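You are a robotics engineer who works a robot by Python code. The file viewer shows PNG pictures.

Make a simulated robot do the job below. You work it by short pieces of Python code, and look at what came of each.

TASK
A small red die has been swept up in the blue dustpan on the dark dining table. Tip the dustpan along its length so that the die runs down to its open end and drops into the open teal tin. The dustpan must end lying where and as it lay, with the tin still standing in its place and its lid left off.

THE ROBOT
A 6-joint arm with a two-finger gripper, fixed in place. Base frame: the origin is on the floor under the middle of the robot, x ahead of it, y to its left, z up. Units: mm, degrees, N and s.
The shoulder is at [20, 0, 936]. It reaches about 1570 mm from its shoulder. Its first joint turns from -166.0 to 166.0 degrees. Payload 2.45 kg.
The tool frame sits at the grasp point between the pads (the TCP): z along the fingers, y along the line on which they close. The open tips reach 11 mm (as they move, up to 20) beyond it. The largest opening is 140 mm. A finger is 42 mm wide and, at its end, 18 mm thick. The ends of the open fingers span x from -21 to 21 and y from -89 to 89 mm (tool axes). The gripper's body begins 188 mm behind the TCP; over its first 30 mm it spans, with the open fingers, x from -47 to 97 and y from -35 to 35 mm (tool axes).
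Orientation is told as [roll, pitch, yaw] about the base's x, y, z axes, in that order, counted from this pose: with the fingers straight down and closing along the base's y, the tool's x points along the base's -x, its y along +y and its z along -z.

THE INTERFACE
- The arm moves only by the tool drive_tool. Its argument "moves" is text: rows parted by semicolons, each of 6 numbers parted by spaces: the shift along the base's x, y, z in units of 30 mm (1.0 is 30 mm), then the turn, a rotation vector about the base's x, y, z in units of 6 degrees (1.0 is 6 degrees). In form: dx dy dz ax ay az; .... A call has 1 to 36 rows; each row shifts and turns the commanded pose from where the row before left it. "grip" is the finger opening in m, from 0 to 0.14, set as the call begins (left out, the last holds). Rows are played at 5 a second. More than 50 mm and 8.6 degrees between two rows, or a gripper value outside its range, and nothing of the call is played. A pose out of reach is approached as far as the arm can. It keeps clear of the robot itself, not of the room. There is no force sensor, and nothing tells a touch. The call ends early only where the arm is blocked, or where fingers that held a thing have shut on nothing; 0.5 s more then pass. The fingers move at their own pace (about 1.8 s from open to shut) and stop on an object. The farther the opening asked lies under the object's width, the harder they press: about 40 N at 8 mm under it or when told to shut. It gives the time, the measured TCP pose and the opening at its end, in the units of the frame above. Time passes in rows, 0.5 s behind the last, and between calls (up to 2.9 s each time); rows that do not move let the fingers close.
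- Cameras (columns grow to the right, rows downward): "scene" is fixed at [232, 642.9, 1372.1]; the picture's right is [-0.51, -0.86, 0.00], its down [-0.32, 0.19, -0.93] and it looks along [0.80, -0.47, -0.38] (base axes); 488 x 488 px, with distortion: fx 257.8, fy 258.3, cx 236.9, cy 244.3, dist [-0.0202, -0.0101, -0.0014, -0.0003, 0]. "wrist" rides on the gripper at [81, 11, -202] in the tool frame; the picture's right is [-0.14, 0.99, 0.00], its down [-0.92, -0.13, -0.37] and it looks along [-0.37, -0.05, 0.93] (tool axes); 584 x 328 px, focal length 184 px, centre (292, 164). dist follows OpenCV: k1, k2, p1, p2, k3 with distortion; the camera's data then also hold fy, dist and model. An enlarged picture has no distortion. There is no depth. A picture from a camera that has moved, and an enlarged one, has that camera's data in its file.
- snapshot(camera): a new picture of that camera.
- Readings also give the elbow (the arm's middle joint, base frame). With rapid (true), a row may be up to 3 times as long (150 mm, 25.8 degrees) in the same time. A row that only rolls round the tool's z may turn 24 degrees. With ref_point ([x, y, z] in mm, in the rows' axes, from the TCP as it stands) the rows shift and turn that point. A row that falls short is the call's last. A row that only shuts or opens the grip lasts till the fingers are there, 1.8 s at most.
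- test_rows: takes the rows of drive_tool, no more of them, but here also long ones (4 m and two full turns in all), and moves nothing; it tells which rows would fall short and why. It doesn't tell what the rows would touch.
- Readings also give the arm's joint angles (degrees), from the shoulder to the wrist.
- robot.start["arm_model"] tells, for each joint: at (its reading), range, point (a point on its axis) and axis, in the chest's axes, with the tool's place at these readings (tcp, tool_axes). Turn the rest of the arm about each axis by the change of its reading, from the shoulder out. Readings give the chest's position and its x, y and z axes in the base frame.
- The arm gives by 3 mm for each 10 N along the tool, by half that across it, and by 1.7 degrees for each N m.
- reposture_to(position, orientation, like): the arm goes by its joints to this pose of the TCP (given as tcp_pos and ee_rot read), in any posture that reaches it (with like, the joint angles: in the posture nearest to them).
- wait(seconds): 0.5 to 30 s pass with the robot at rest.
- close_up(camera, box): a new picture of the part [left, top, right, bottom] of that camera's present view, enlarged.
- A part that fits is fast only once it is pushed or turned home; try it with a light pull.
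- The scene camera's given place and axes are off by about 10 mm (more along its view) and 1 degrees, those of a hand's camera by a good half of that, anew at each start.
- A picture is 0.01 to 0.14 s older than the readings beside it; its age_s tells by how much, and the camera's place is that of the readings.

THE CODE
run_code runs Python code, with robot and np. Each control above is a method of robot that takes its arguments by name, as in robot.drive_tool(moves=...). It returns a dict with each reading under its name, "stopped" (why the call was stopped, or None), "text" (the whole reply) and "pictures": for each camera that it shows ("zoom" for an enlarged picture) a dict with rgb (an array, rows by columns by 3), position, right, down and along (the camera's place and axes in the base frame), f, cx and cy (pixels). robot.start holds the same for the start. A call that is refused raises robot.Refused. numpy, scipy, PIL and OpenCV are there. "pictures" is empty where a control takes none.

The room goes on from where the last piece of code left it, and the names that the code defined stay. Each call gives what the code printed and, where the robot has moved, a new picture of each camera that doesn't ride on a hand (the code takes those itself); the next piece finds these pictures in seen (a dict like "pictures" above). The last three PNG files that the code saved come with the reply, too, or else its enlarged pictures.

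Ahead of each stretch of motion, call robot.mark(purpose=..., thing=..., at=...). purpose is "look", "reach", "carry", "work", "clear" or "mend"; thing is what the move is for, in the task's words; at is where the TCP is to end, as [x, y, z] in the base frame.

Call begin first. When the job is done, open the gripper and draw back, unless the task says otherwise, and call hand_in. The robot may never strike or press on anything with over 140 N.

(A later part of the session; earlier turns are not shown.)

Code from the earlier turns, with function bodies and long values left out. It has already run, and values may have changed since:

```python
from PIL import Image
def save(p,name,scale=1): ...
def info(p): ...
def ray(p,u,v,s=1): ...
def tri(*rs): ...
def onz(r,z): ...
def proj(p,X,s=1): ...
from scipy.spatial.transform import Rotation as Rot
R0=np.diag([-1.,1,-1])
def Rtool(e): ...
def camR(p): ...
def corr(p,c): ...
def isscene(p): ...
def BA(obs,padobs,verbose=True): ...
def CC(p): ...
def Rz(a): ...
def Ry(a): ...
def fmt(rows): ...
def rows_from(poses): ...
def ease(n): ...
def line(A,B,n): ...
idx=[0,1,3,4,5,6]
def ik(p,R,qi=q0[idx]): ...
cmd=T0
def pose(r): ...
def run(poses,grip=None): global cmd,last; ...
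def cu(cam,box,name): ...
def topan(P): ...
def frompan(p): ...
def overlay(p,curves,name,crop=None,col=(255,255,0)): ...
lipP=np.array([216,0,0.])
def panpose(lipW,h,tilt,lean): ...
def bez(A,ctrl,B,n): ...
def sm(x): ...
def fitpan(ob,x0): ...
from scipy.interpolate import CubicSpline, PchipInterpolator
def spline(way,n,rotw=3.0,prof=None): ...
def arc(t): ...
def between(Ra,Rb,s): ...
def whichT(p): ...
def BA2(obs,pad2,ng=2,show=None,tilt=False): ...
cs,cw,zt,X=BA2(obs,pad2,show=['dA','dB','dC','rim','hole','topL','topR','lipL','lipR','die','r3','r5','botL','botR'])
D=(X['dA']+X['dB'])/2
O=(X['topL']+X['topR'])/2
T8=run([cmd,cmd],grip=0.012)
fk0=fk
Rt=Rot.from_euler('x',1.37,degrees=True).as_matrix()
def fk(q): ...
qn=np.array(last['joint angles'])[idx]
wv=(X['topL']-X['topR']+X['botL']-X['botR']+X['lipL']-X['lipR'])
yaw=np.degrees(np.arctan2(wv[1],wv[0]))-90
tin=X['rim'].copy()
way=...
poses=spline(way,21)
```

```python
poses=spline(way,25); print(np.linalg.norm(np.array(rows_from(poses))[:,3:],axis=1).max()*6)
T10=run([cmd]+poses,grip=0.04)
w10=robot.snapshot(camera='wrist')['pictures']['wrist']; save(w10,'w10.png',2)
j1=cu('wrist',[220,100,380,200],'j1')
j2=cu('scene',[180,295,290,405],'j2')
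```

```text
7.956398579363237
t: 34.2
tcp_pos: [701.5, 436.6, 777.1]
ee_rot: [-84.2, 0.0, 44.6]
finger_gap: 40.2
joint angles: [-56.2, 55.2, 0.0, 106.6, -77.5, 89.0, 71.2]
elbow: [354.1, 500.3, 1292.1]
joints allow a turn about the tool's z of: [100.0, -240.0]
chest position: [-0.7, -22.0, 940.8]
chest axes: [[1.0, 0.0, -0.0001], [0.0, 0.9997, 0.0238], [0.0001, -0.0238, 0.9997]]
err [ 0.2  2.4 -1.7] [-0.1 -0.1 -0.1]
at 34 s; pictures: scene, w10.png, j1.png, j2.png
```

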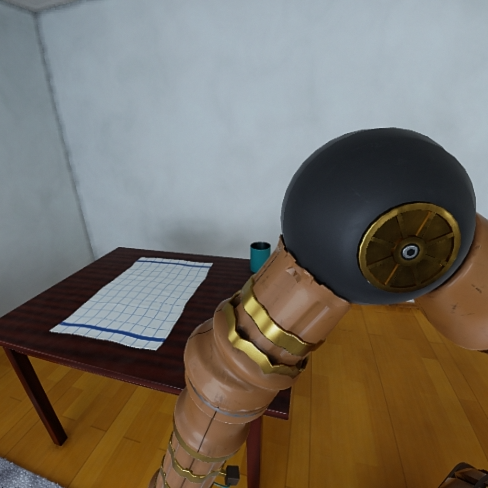

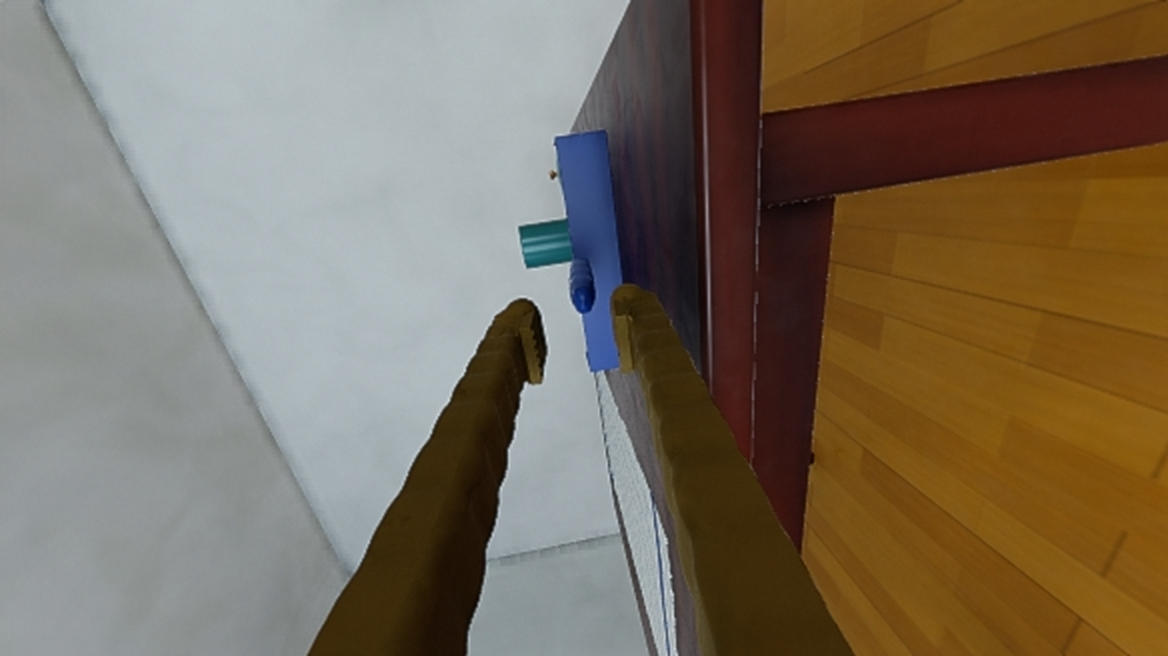

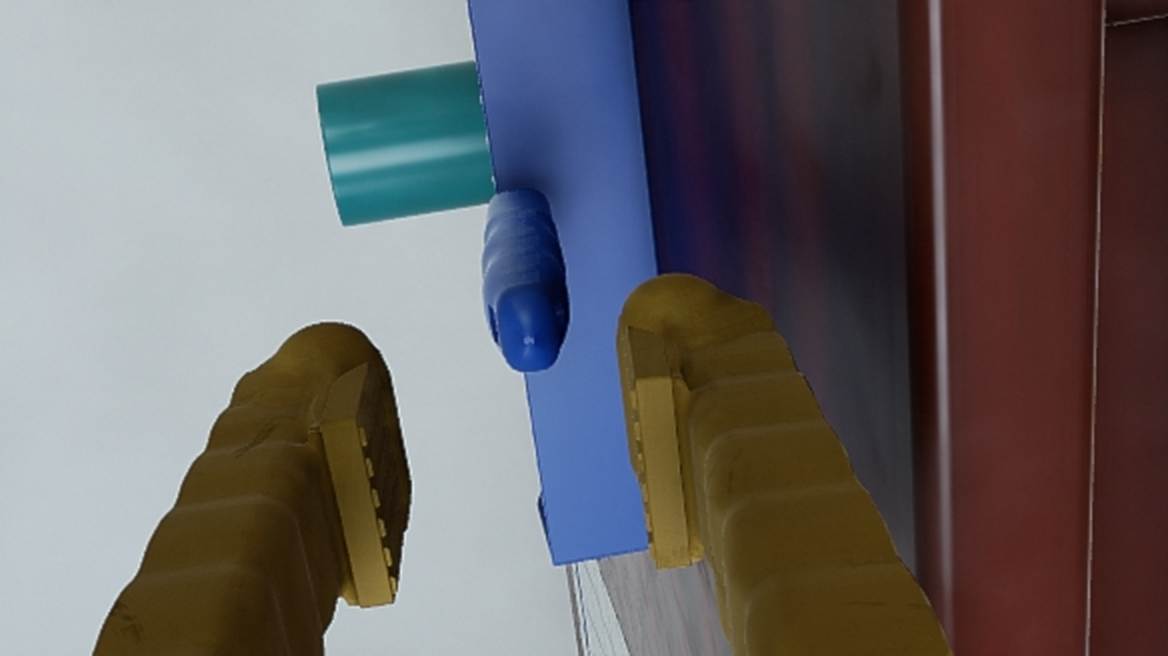

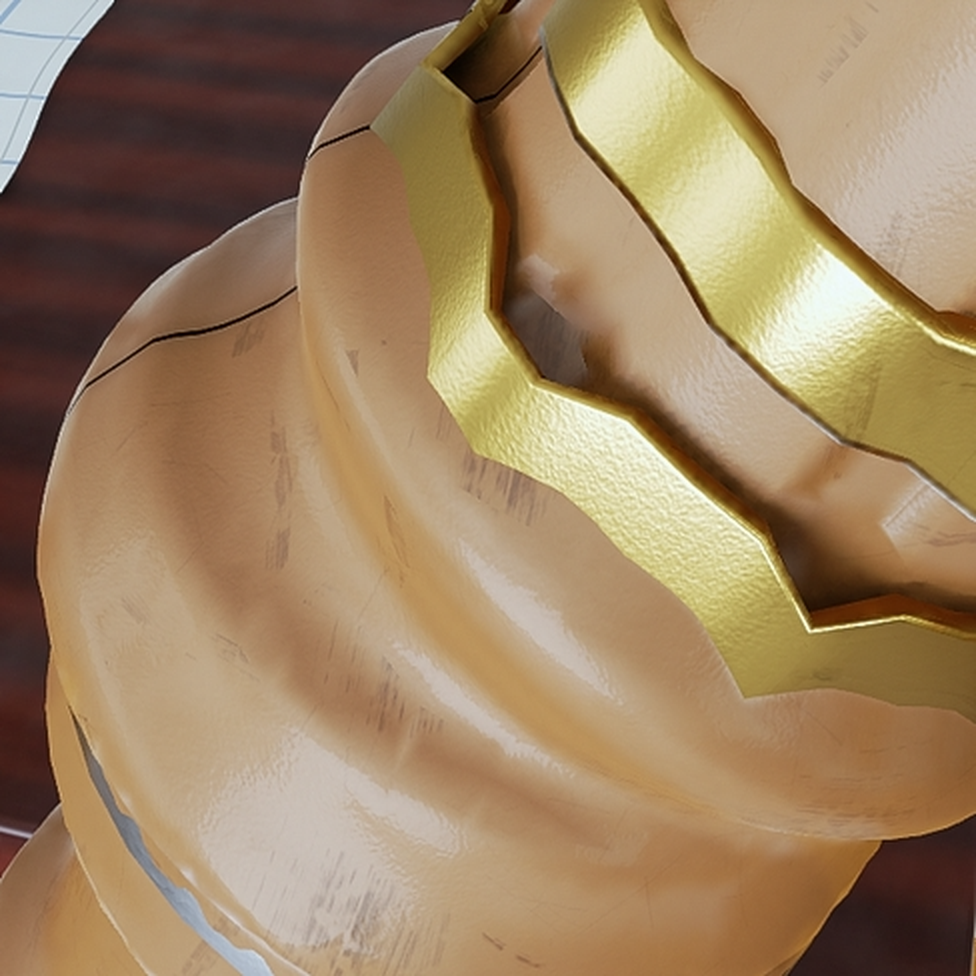

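```python
j3=cu('wrist',[242,115,340,170],'j3')
j4=cu('wrist',[180,58,420,193],'j4')
q=CC(j1)
def on_pan_plane(p,uv,ax,val):
    o,d=ray(CC(p),*uv,2); o=topan(o); d=Rz(yaw).T@d; return o+d*(val-o[ax])/d[ax]
print('tcp',topan(T10[0]))
print('topL',on_pan_plane(j1,(553,565),0,0),'wall bottom',on_pan_plane(j1,(648,180),0,0),'wall top',on_pan_plane(j1,(470,20),0,0))
print('root',on_pan_plane(j1,(497,193),0,0),on_pan_plane(j1,(548,200),0,0))
print('tip',on_pan_plane(j1,(529,342),0,-130))
for uv in [(484,245),(483,270),(487,310),(493,335),(558,235),(565,270),(569,305),(562,340)]: print(uv,on_pan_plane(j1,uv,1,0))
```

```text
tcp [-181.5    1.8   62.3]
topL [  0.  121.9  46.5] wall bottom [ 0.  -6.4 -1.3] wall top [  0.  -61.8  46.7]
root [ 0.  -9.9 46.4] [ 0.  -5.2 30.9]
tip [-130.    -0.6   51.8]
(484, 245) [-25.7   0.   54. ]
(483, 270) [-56.3   0.   56.5]
(487, 310) [-97.    0.   58.5]
(493, 335) [-118.4    0.    58.8]
(558, 235) [-28.6   0.   32.2]
(565, 270) [-71.    0.   35.9]
(569, 305) [-104.5    0.    39.6]
(562, 340) [-130.6    0.    44.8]
at 34 s; pictures: j3.png, j4.png
```

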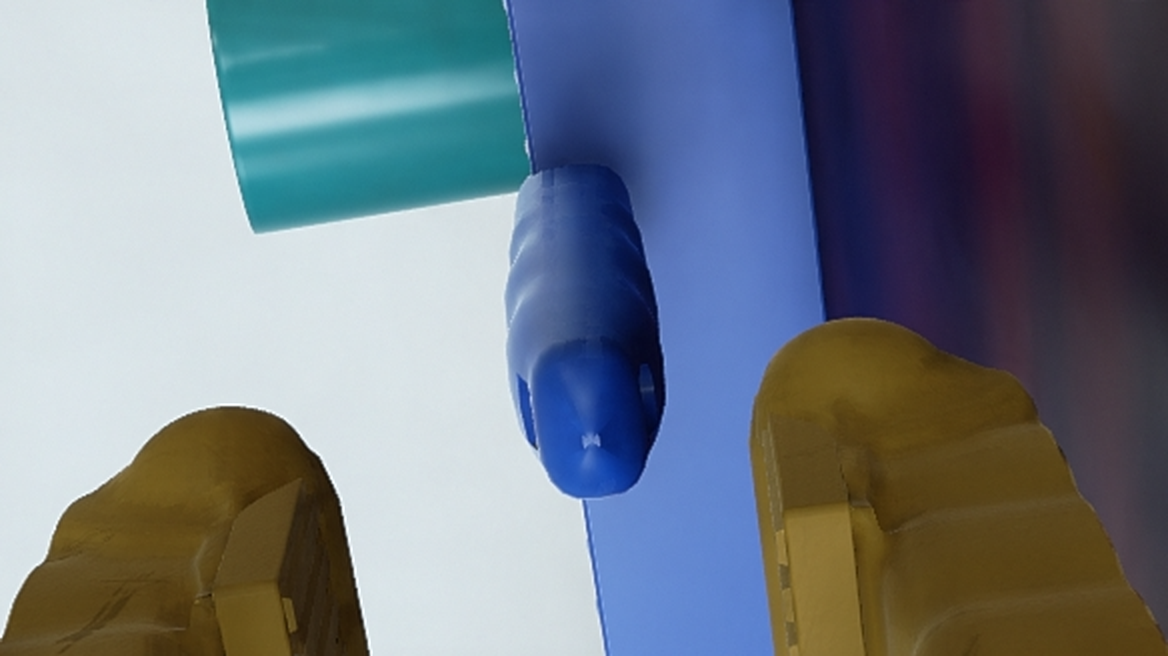

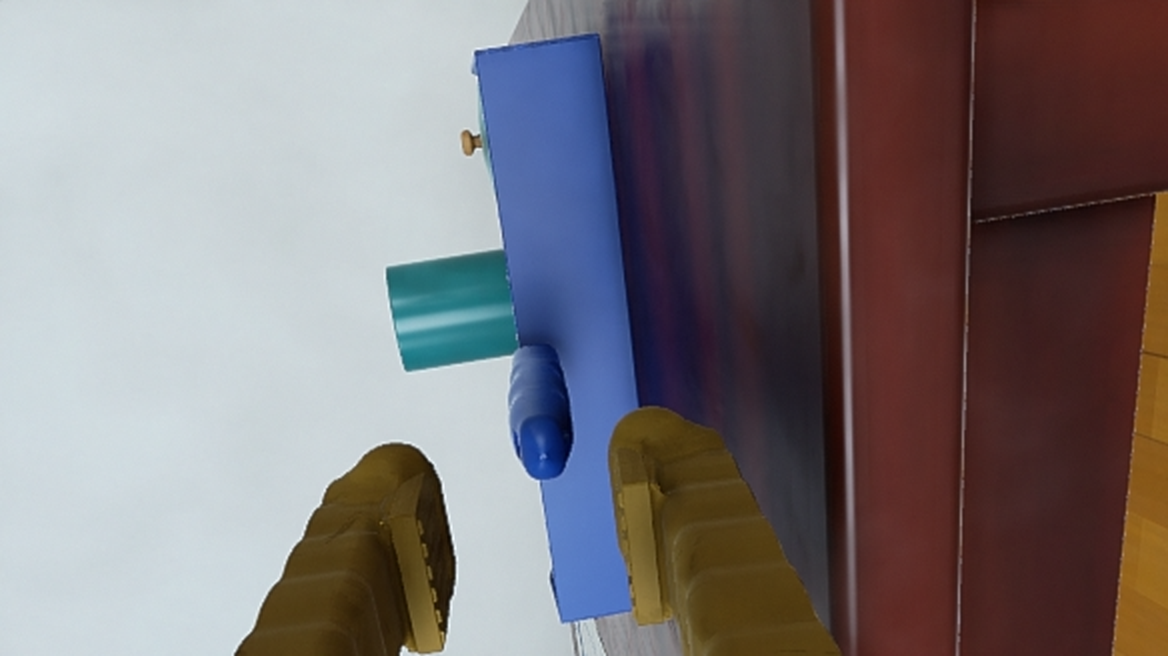

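```python
Rrel=Ry(-85)@R0@Rz(-90); Rh=Rz(yaw)@Rrel
off=T10[0]-cmd[0]
gp=np.array([-38,-0.3,43.7])
way=[cmd,(frompan([-150,0.3,55])-off,between(cmd[1],Rh,.5)),(frompan([-95,-0.3,48.7])-off,Rh),(frompan(gp)-off,Rh)]
robot.mark(purpose='reach',thing='blue dustpan',at=frompan(gp).tolist())
T11=run(spline(way,11),grip=0.036)
print(topan(T11[0]))
k1=cu('wrist',[220,110,380,210],'k1')
k2=robot.snapshot(camera='wrist')['pictures']['wrist']; save(k2,'k2.png',2)
```

```text
t: 36.6
tcp_pos: [797.5, 332.8, 759.6]
ee_rot: [-84.9, 0.1, 45.2]
finger_gap: 35.4
joint angles: [-46.2, 56.2, 0.0, 108.5, -87.8, 86.5, 73.7]
elbow: [440.1, 438.4, 1288.2]
joints allow a turn about the tool's z of: [90.0, -240.0]
chest position: [-0.7, -22.0, 940.8]
chest axes: [[1.0, 0.0, -0.0001], [0.0, 0.9997, 0.0238], [0.0001, -0.0238, 0.9997]]
err [-3.3  2.  -0.5] [0.  0.1 0.5]
[-40.2  -3.   44.8]
at 37 s; pictures: scene, k1.png, k2.png
```

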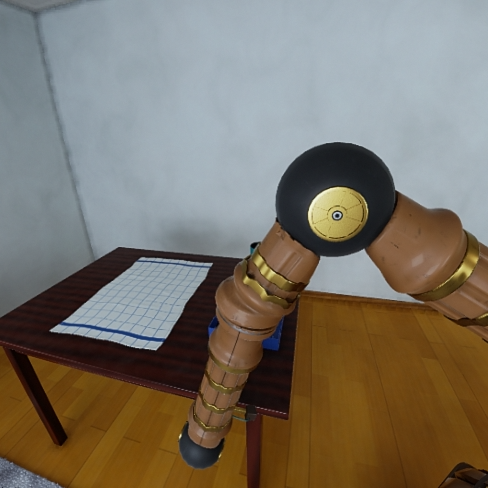

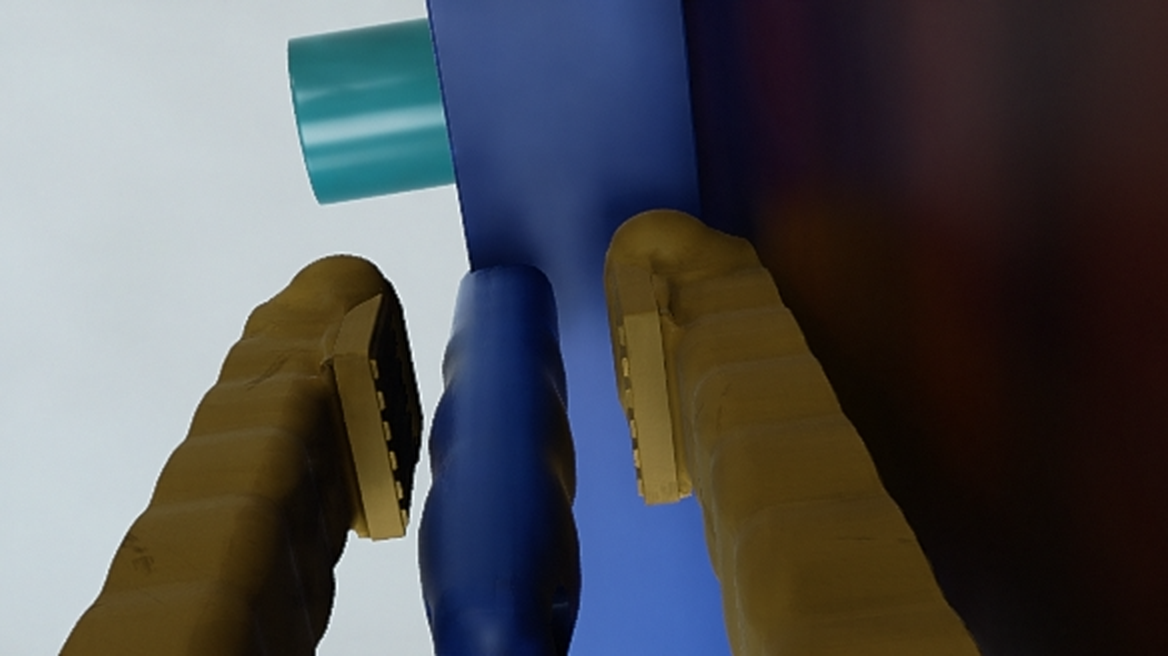

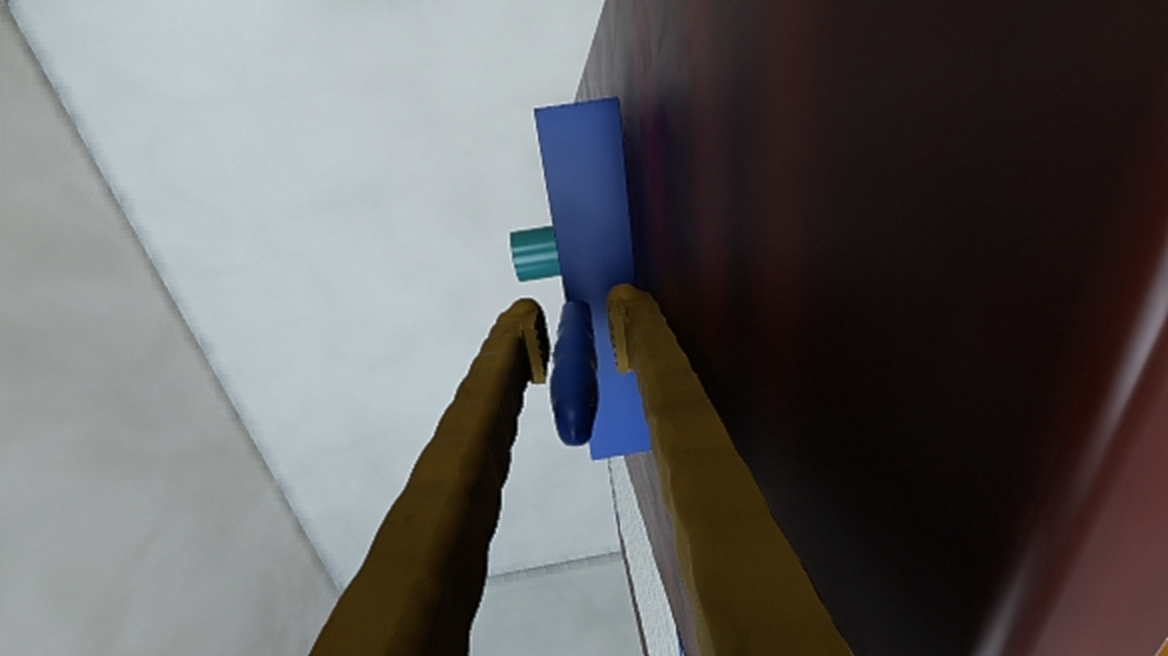

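```python
def intool(p,uv,T,ax,val):
    o,d=ray(CC(p),*uv,2); o=T[1].T@(o-T[0]); d=T[1].T@d; return o+d*(val-o[ax])/d[ax]
for uv in [(443,370),(429,450),(419,550),(565,370),(576,460),(580,560)]: print(uv,intool(k1,uv,T11,0,-2))
print('pads',intool(k1,(367,355),T11,0,16),intool(k1,(624,317),T11,0,16))
mod={'topL':np.array([0,121.4,48.7]),'topR':np.array([0,-121.4,48.7]),'botL':np.array([0,121.6,1.]),'botR':np.array([0,-121.6,1.]),'lipL':np.array([215,120.7,1.]),'lipR':np.array([215,-120.7,1.])}
lipP=np.array([215,0,0.])
x,e=fitpan([('topR',k2,(534,109)),('botR',k2,(619,97)),('topL',k2,(591,460))],np.r_[O,0,0,yaw]); print(x,e,O,yaw)
print(on_pan_plane(k2,(534,109),0,0),on_pan_plane(k2,(619,97),0,0),on_pan_plane(k2,(591,460),0,0))
```

```text
(443, 370) [ -2.  -10.4   5.6]
(429, 450) [ -2.  -10.5 -27.3]
(419, 550) [ -2.   -9.6 -57.5]
(565, 370) [-2.  11.2 -2.2]
(576, 460) [ -2.   11.6 -37.4]
(580, 560) [ -2.  11. -65.]
pads [ 16.  -16.2 -31.2] [ 16.   21.2 -30. ]
[828.  307.6 713.1   0.2  -0.4 -45. ] [ 0.  0. -0.  0. -0. -0.] [828.  306.4 714.8] -45.257047380683865
[   0.  -120.8   46.5] [   0.  -120.7   -1.3] [  0.  123.7  47.5]
at 37 s; pictures: none, as the robot has not moved
```

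```python
B=(cmd[0]+Rz(yaw)@[0,3,2.3],cmd[1])
T12=run([cmd,B,B,B,B],grip=0.0)
G2cmd=cmd
l1=robot.snapshot(camera='wrist')['pictures']['wrist']
l2=cu('wrist',[120,40,480,242],'l2')
B=(cmd[0]+Rz(yaw)@[4,0,40],cmd[1])
robot.mark(purpose='carry',thing='blue dustpan',at=(T12[0]+B[0]-cmd[0]).tolist())
T13=run(line(cmd,B,6))
l3=cu('wrist',[120,40,480,242],'l3')
l4=cu('wrist',[220,130,380,230],'l4')
```

```text
t: 37.5
tcp_pos: [801.2, 334.1, 760.2]
ee_rot: [-84.9, 0.0, 45.2]
finger_gap: 22.1
joint angles: [-46.1, 56.2, 0.0, 108.3, -87.8, 86.4, 73.4]
elbow: [443.2, 437.6, 1285.7]
joints allow a turn about the tool's z of: [90.0, -240.0]
chest position: [-0.7, -22.0, 940.8]
chest axes: [[1.0, 0.0, -0.0001], [0.0, 0.9997, 0.0238], [0.0001, -0.0238, 0.9997]]
err [-1.7  1.2 -2.2] [0.1 0.1 0.5]
t: 39.0
tcp_pos: [805.2, 333.0, 800.4]
ee_rot: [-85.0, -0.1, 44.7]
finger_gap: 22.1
joint angles: [-45.9, 53.2, 0.0, 108.8, -87.6, 86.5, 71.1]
elbow: [431.4, 423.6, 1319.6]
joints allow a turn about the tool's z of: [100.0, -240.0]
chest position: [-0.7, -22.0, 940.8]
chest axes: [[1.0, 0.0, -0.0001], [0.0, 0.9997, 0.0238], [0.0001, -0.0238, 0.9997]]
err [-0.5  3.  -2. ] [ 0.1 -0.1 -0. ]
at 39 s; pictures: scene, l2.png, l3.png, l4.png
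```

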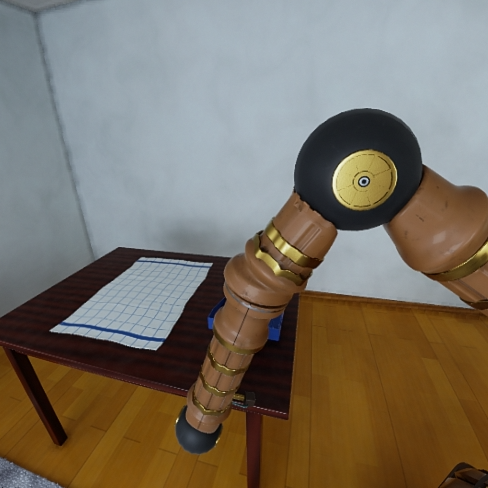

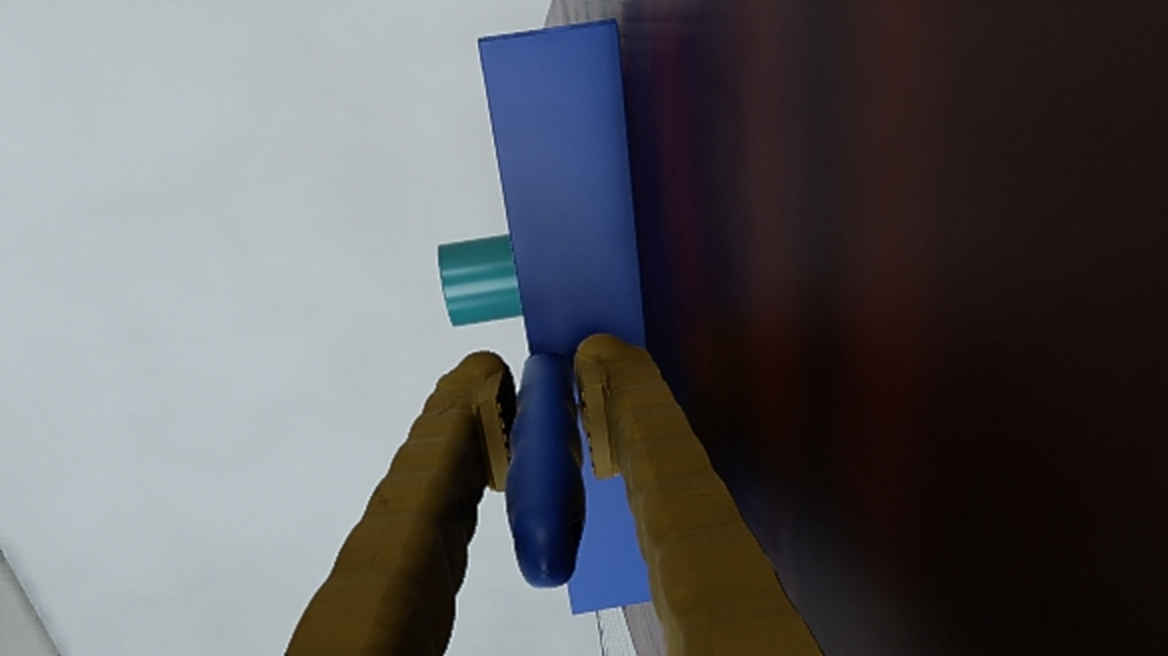

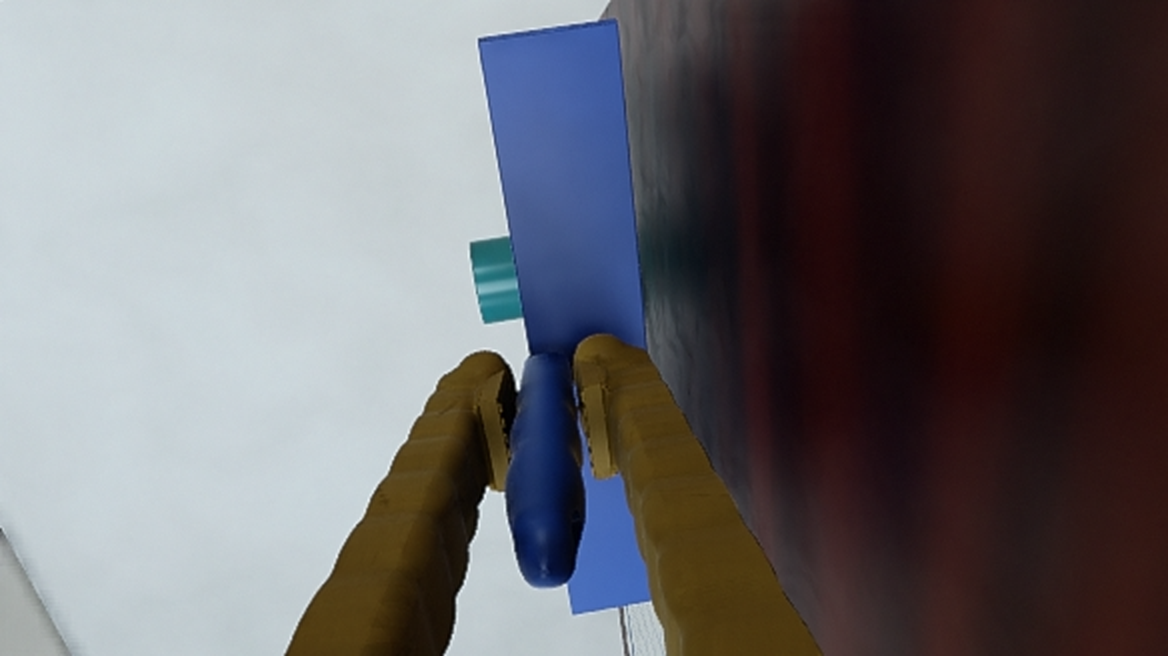

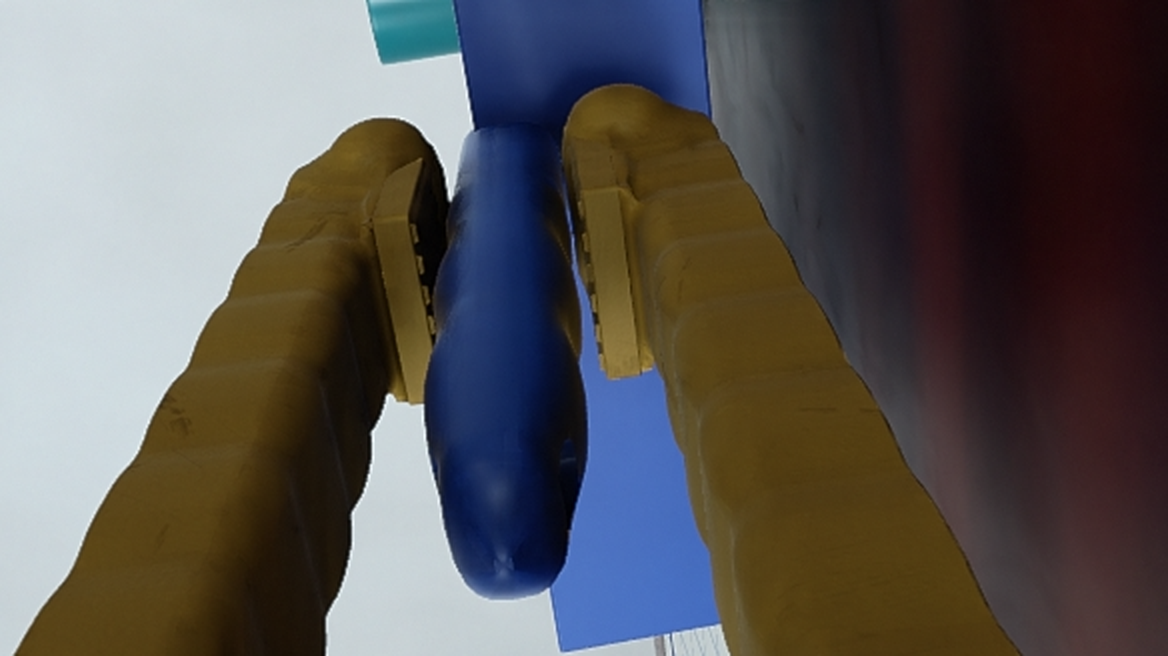

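```python
gp=topan(T12[0])+[0,-1,1.5]; print(gp)
off=np.array([-1,1,-2.])
def pp2(lipW,h,t):
    Rp=Rz(h)@Ry(t); return (lipW-Rp@(lipP-gp)-off,Rp@Rrel)
h=-27
L0=cmd[0]+off+Rz(yaw)@(lipP-gp); L1=tin+Rz(h)@[-25,0,24]
ctrl=[L0+Rz(yaw)@[15,0,110],L1+Rz(yaw)@[-190,0,12]]
pp,_=bez((L0,np.eye(3)),ctrl,(L1,np.eye(3)),24)
poses=[pp2(p,yaw+(h-yaw)*sm(s),8*sm((s-.55)/.45)) for p,s in pp]
print(poses[0][0]-cmd[0]); poses[0]=cmd
print(np.array([np.r_[np.linalg.norm((p-tin)[:2]),p[2]-tin[2]] for p,s in pp]).T)
t=robot.test_rows(moves=fmt(rows_from(poses+[pp2(L1,h,a) for a in (20,35,50)])))['text']; print(t)
if 'every row' in t:
    robot.mark(purpose='carry',thing='blue dustpan',at=(poses[-1][0]+off).tolist())
    T14=run(poses)
    m1=cu('wrist',[120,40,480,242],'m1')
    m2=cu('scene',[220,205,315,300],'m2')
```

```text
[-38.6  -0.5  46.9]
[0. 0. 0.]
[[331.6 331.3 330.6 329.2 326.8 323.2 318.1 311.2 302.2 290.9 277.4 261.4
  243.3 223.1 201.2 178.  154.1 130.1 106.7  84.8  65.   48.4  35.7  27.7
   25. ]
 [-95.9 -94.3 -89.5 -82.2 -72.9 -62.2 -50.6 -38.8 -27.2 -16.3  -6.3   2.4
    9.8  15.7  20.3  23.5  25.5  26.6  26.9  26.7  26.1  25.4  24.7  24.2
   24. ]]
every row is in reach
t: 44.3
tcp_pos: [1003.9, 68.4, 954.6]
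ee_rot: [-77.1, 0.2, 63.0]
finger_gap: 22.1
joint angles: [-18.3, 35.2, 0.0, 116.9, -125.9, 59.4, 65.9]
elbow: [440.4, 136.7, 1483.1]
joints allow a turn about the tool's z of: [100.0, -240.0]
chest position: [-0.7, -22.1, 940.8]
chest axes: [[1.0, 0.0, -0.0001], [0.0, 0.9997, 0.0239], [0.0001, -0.0239, 0.9997]]
err [-0.2  2.  -2.6] [-0.2  0.   0. ]
at 44 s; pictures: scene, m1.png, m2.png
```

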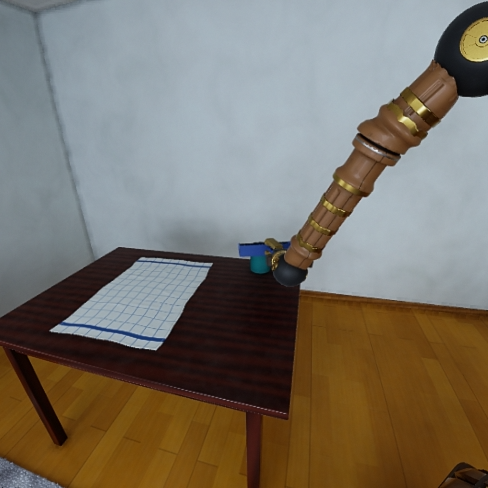

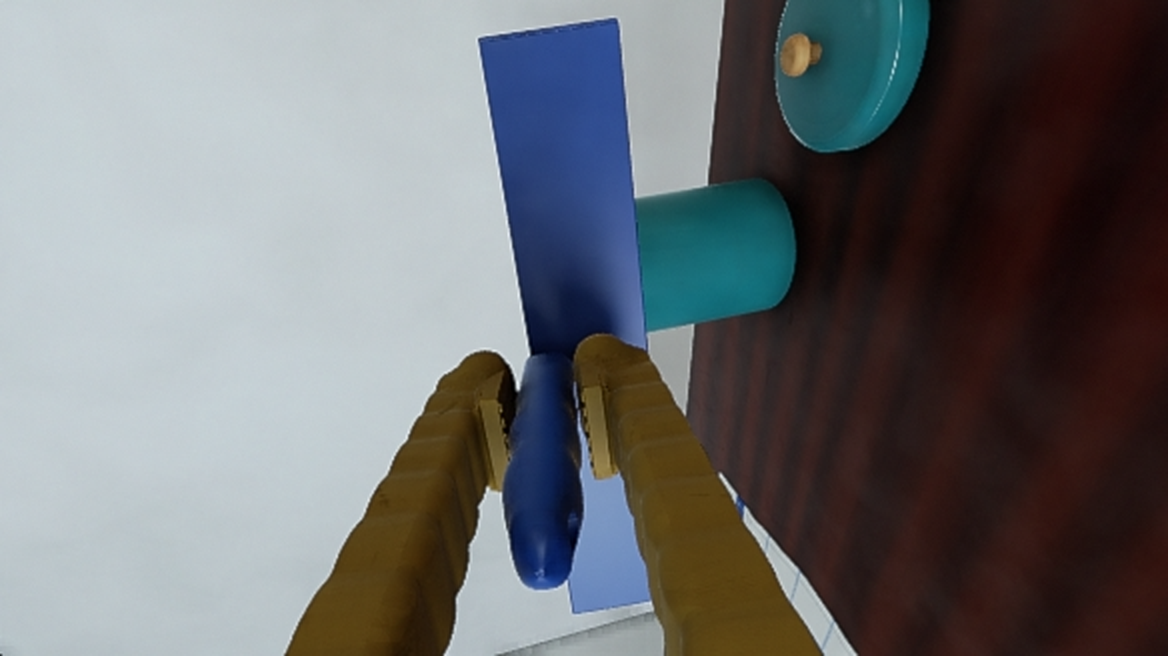

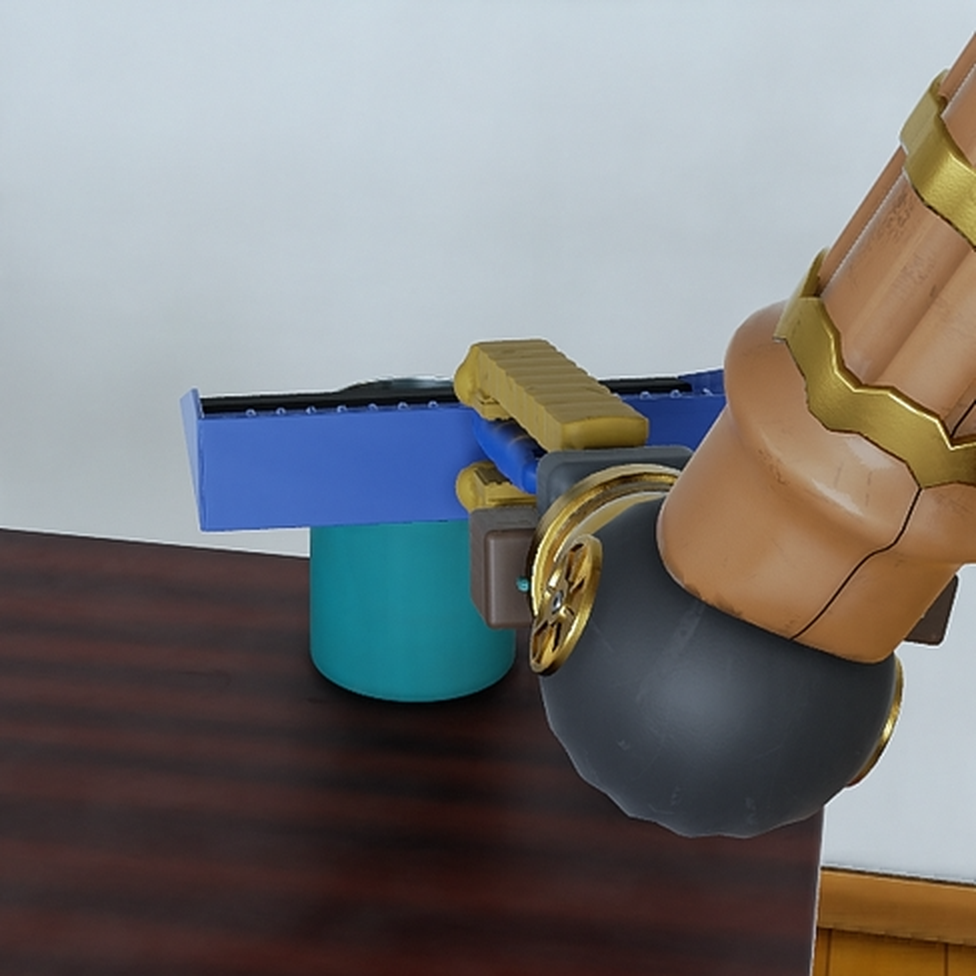

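```python
x,e=fitpan([('topR',m1,(479,39)),('botR',m1,(617,18)),('topL',m1,(573,614)),('topL',m2,(197,419)),('botL',m2,(202,530)),('lipL',m2,(186,398))][:5],np.r_[T14[0]-Rz(h)@Ry(8)@gp,0,8,h]); print(x,e, T14[0]-Rz(h)@Ry(8)@gp)
Rp=T14[1]@Rrel.T; Op=T14[0]-Rp@gp
W=lambda p: Op+Rp@np.array(p,float)
th=np.linspace(0,2*np.pi,49)
circ=lambda c,r,z: np.c_[c[0]+r*np.cos(th),c[1]+r*np.sin(th),np.full(49,z)]
cur=[[W(mod[k]) for k in ('topL','topR','botR','botL','topL')],[W(mod[k]) for k in ('botL','lipL','lipR','botR')],[W([82,0,4]),W([215,0,1])],circ(tin,53,tin[2]),circ(tin,53,zt)]
overlay(m2,cur,'o1.png',(150,320,750,730)); overlay(m1,cur,'o2.png',(440,0,880,420))
print('lip rel tin',Rz(h).T@(W(lipP)-tin))
m3=cu('scene',[190,265,320,395],'m3')
```

```text
[1030.7   52.9  903.8   -0.3    2.5  -29.8] [-2.  -0.6  1.8  2.2 -2.1 -0.8  1.7  2.5 -0.3 -0.1] [1032.3   54.5  902.8]
lip rel tin [-24.6   1.   23.8]
at 44 s; pictures: o1.png, o2.png, m3.png
```

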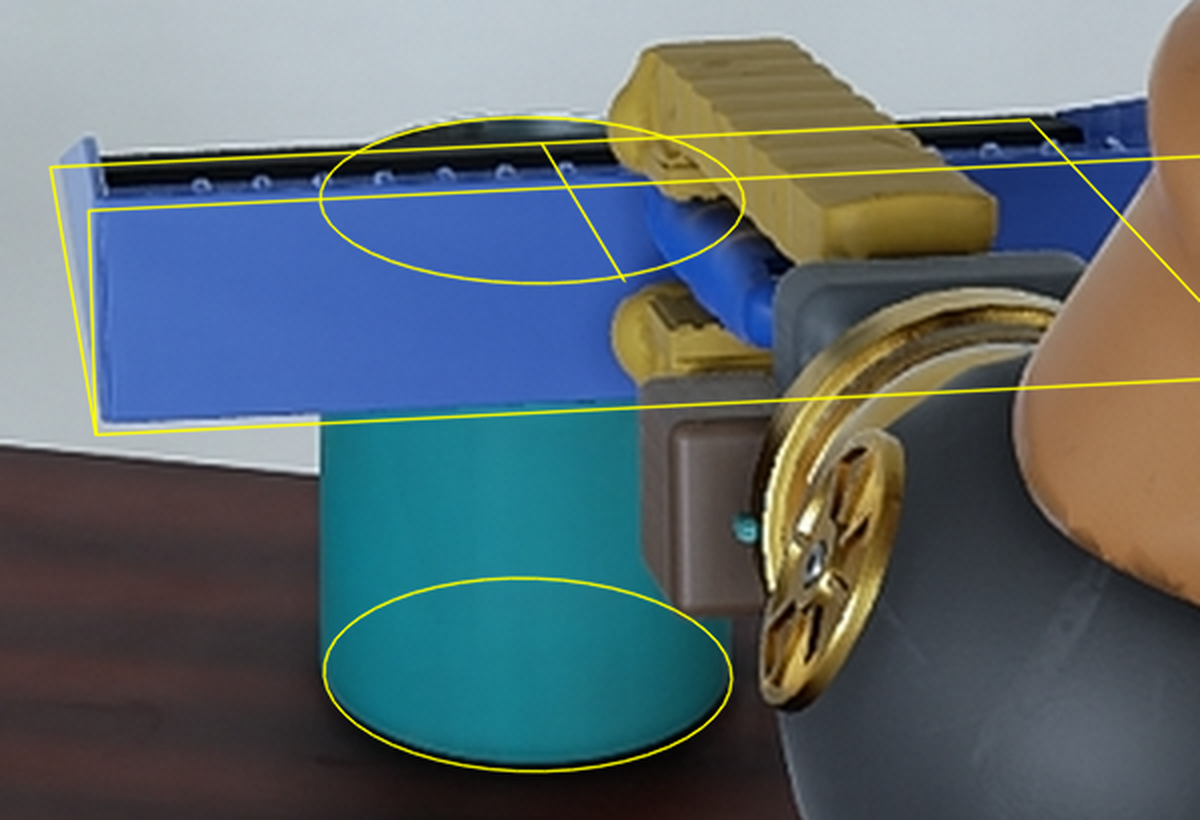

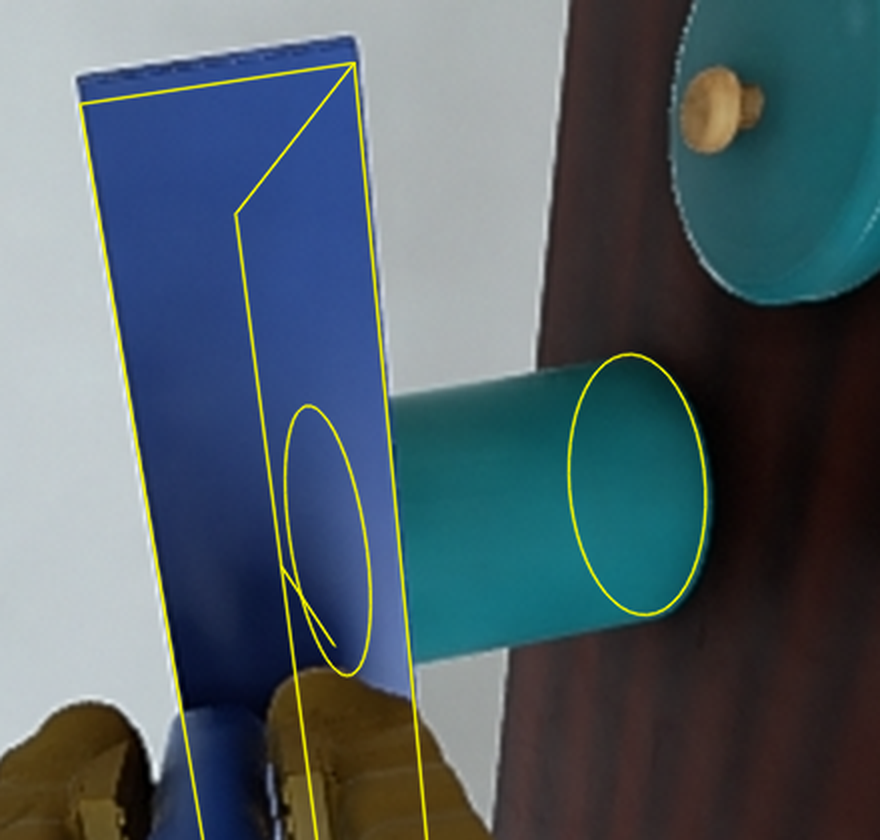

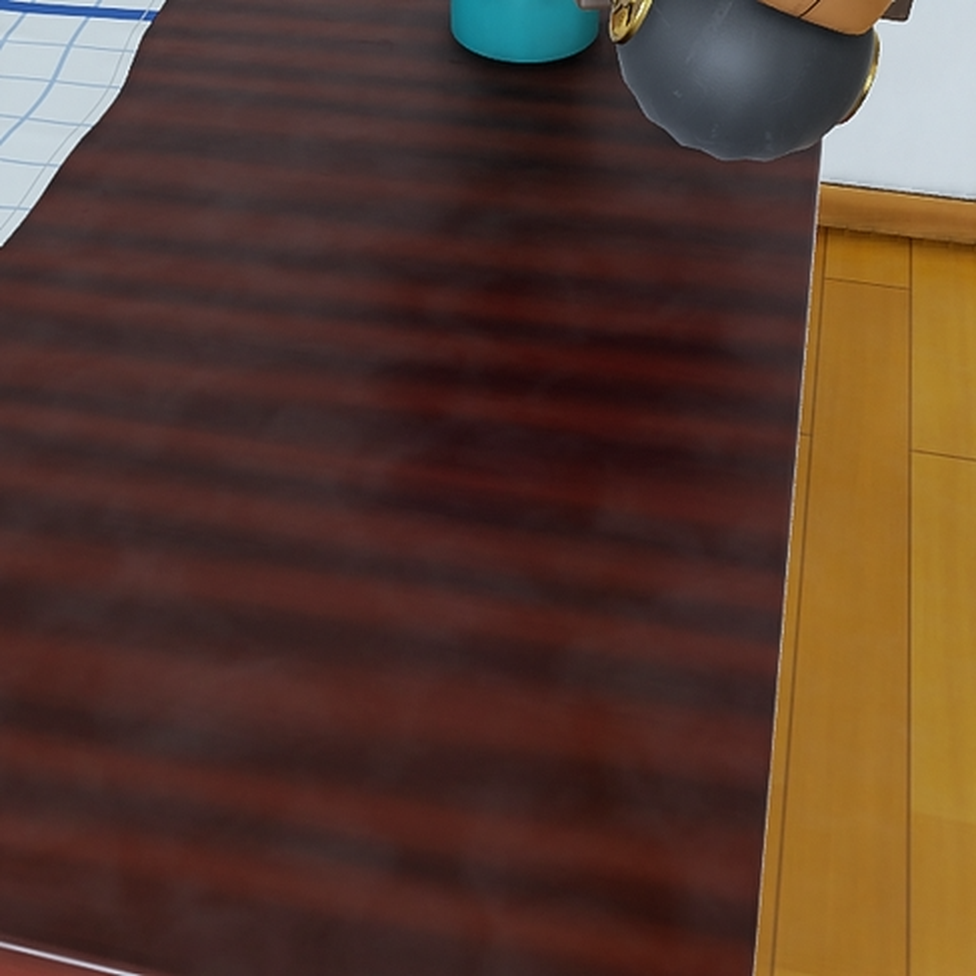

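```python
L2=tin+Rz(h)@[-23,3,13]
tt=PchipInterpolator([0,1,3,7,25,31,33],[8,8.5,11,17,34,41,42])(np.arange(34))
poses=[pp2(L1+(L2-L1)*sm(i/7),h,t) for i,t in enumerate(tt)]
robot.mark(purpose='work',thing='blue dustpan',at=(poses[-1][0]+off).tolist())
T15=run(poses+[poses[-1]])
n1=cu('wrist',[120,40,480,242],'n1')
n2=cu('scene',[220,205,315,300],'n2')
n3=robot.snapshot(camera='wrist')['pictures']['wrist']; save(n3,'n3.png',2)
```

```text
t: 51.2
tcp_pos: [1085.0, 28.9, 1068.5]
ee_rot: [-43.3, -0.3, 62.9]
finger_gap: 22.1
joint angles: [-10.4, 29.1, 0.0, 90.8, -50.7, 33.9, -16.2]
elbow: [397.4, 67.5, 1524.1]
joints allow a turn about the tool's z of: [190.0, -150.0]
chest position: [-0.7, -22.1, 940.8]
chest axes: [[1.0, 0.0, -0.0002], [0.0, 0.9997, 0.0239], [0.0002, -0.0239, 0.9997]]
err [-0.2  0.5 -0.5] [ 0.1 -0.4 -0.1]
at 51 s; pictures: scene, n1.png, n2.png, n3.png
```

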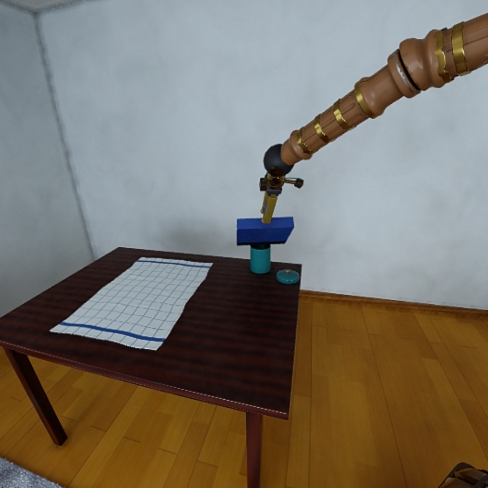

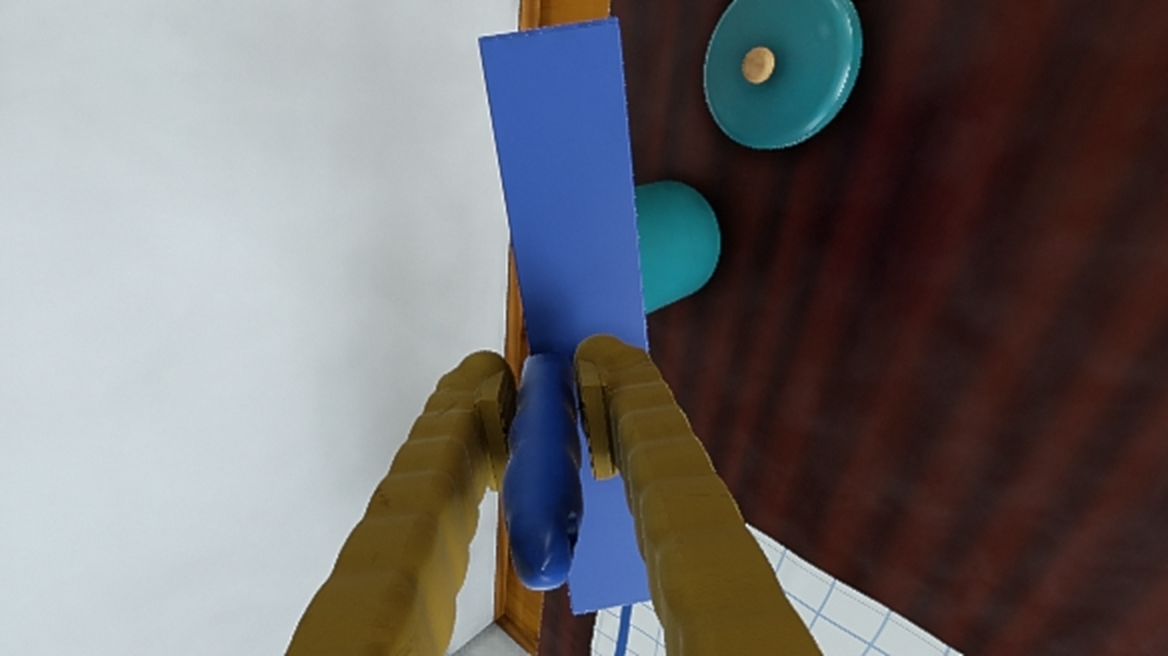

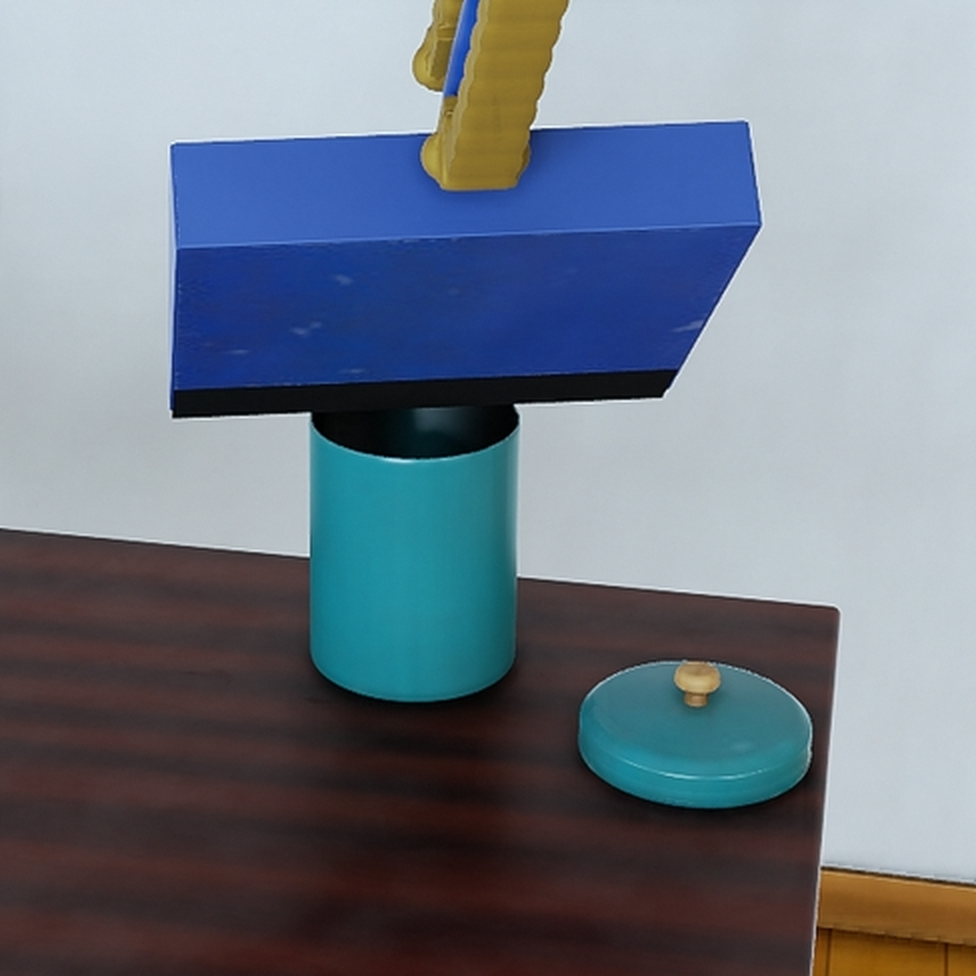

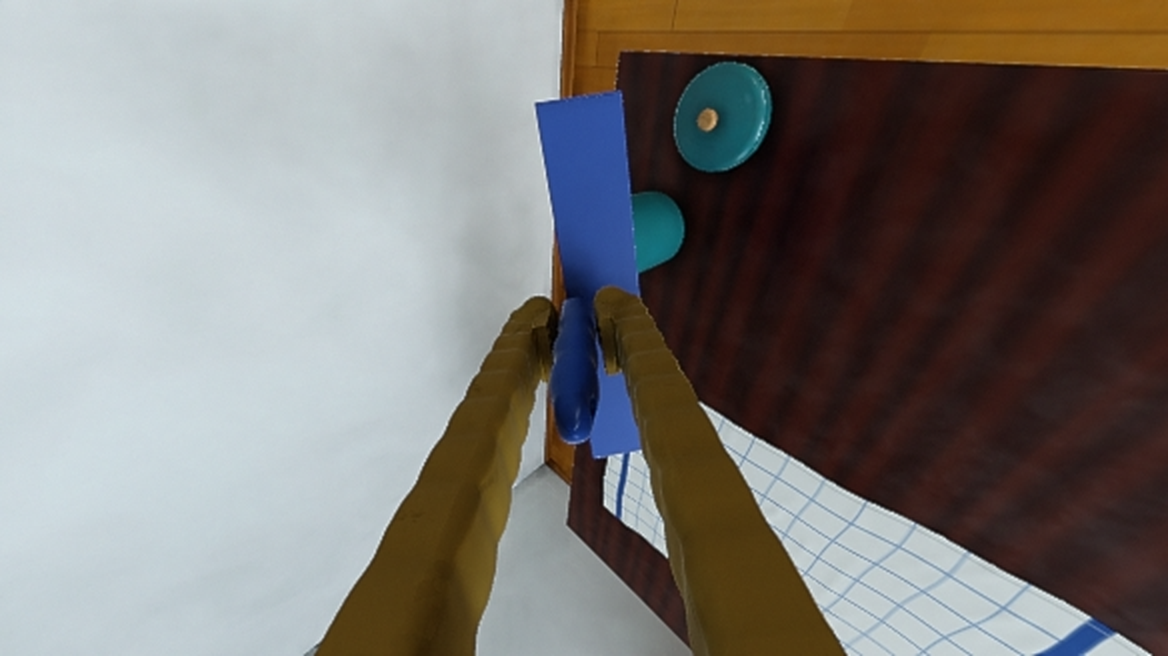

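```python
L3=tin+Rz(h)@[-28,3,28]
poses=[pp2(L2+(L3-L2)*s,h,42*(1-s)) for s in ease(16)]
robot.mark(purpose='carry',thing='blue dustpan',at=(poses[-1][0]+off).tolist())
T16=run(poses)
p1=cu('scene',[222,215,304,297],'p1')
p2=cu('wrist',[120,40,480,242],'p2')
```

```text
t: 54.9
tcp_pos: [994.0, 75.3, 925.0]
ee_rot: [-85.1, -0.1, 63.4]
finger_gap: 22.1
joint angles: [-19.3, 40.3, 0.0, 118.9, -130.8, 71.7, 73.2]
elbow: [479.8, 160.9, 1438.6]
joints allow a turn about the tool's z of: [90.0, -240.0]
chest position: [-0.6, -22.0, 940.8]
chest axes: [[1.0, 0.0, -0.0002], [0.0, 0.9997, 0.0239], [0.0002, -0.0239, 0.9997]]
err [-0.8  0.8 -1.4] [ 0.  -0.1  0.4]
at 55 s; pictures: scene, p1.png, p2.png
```

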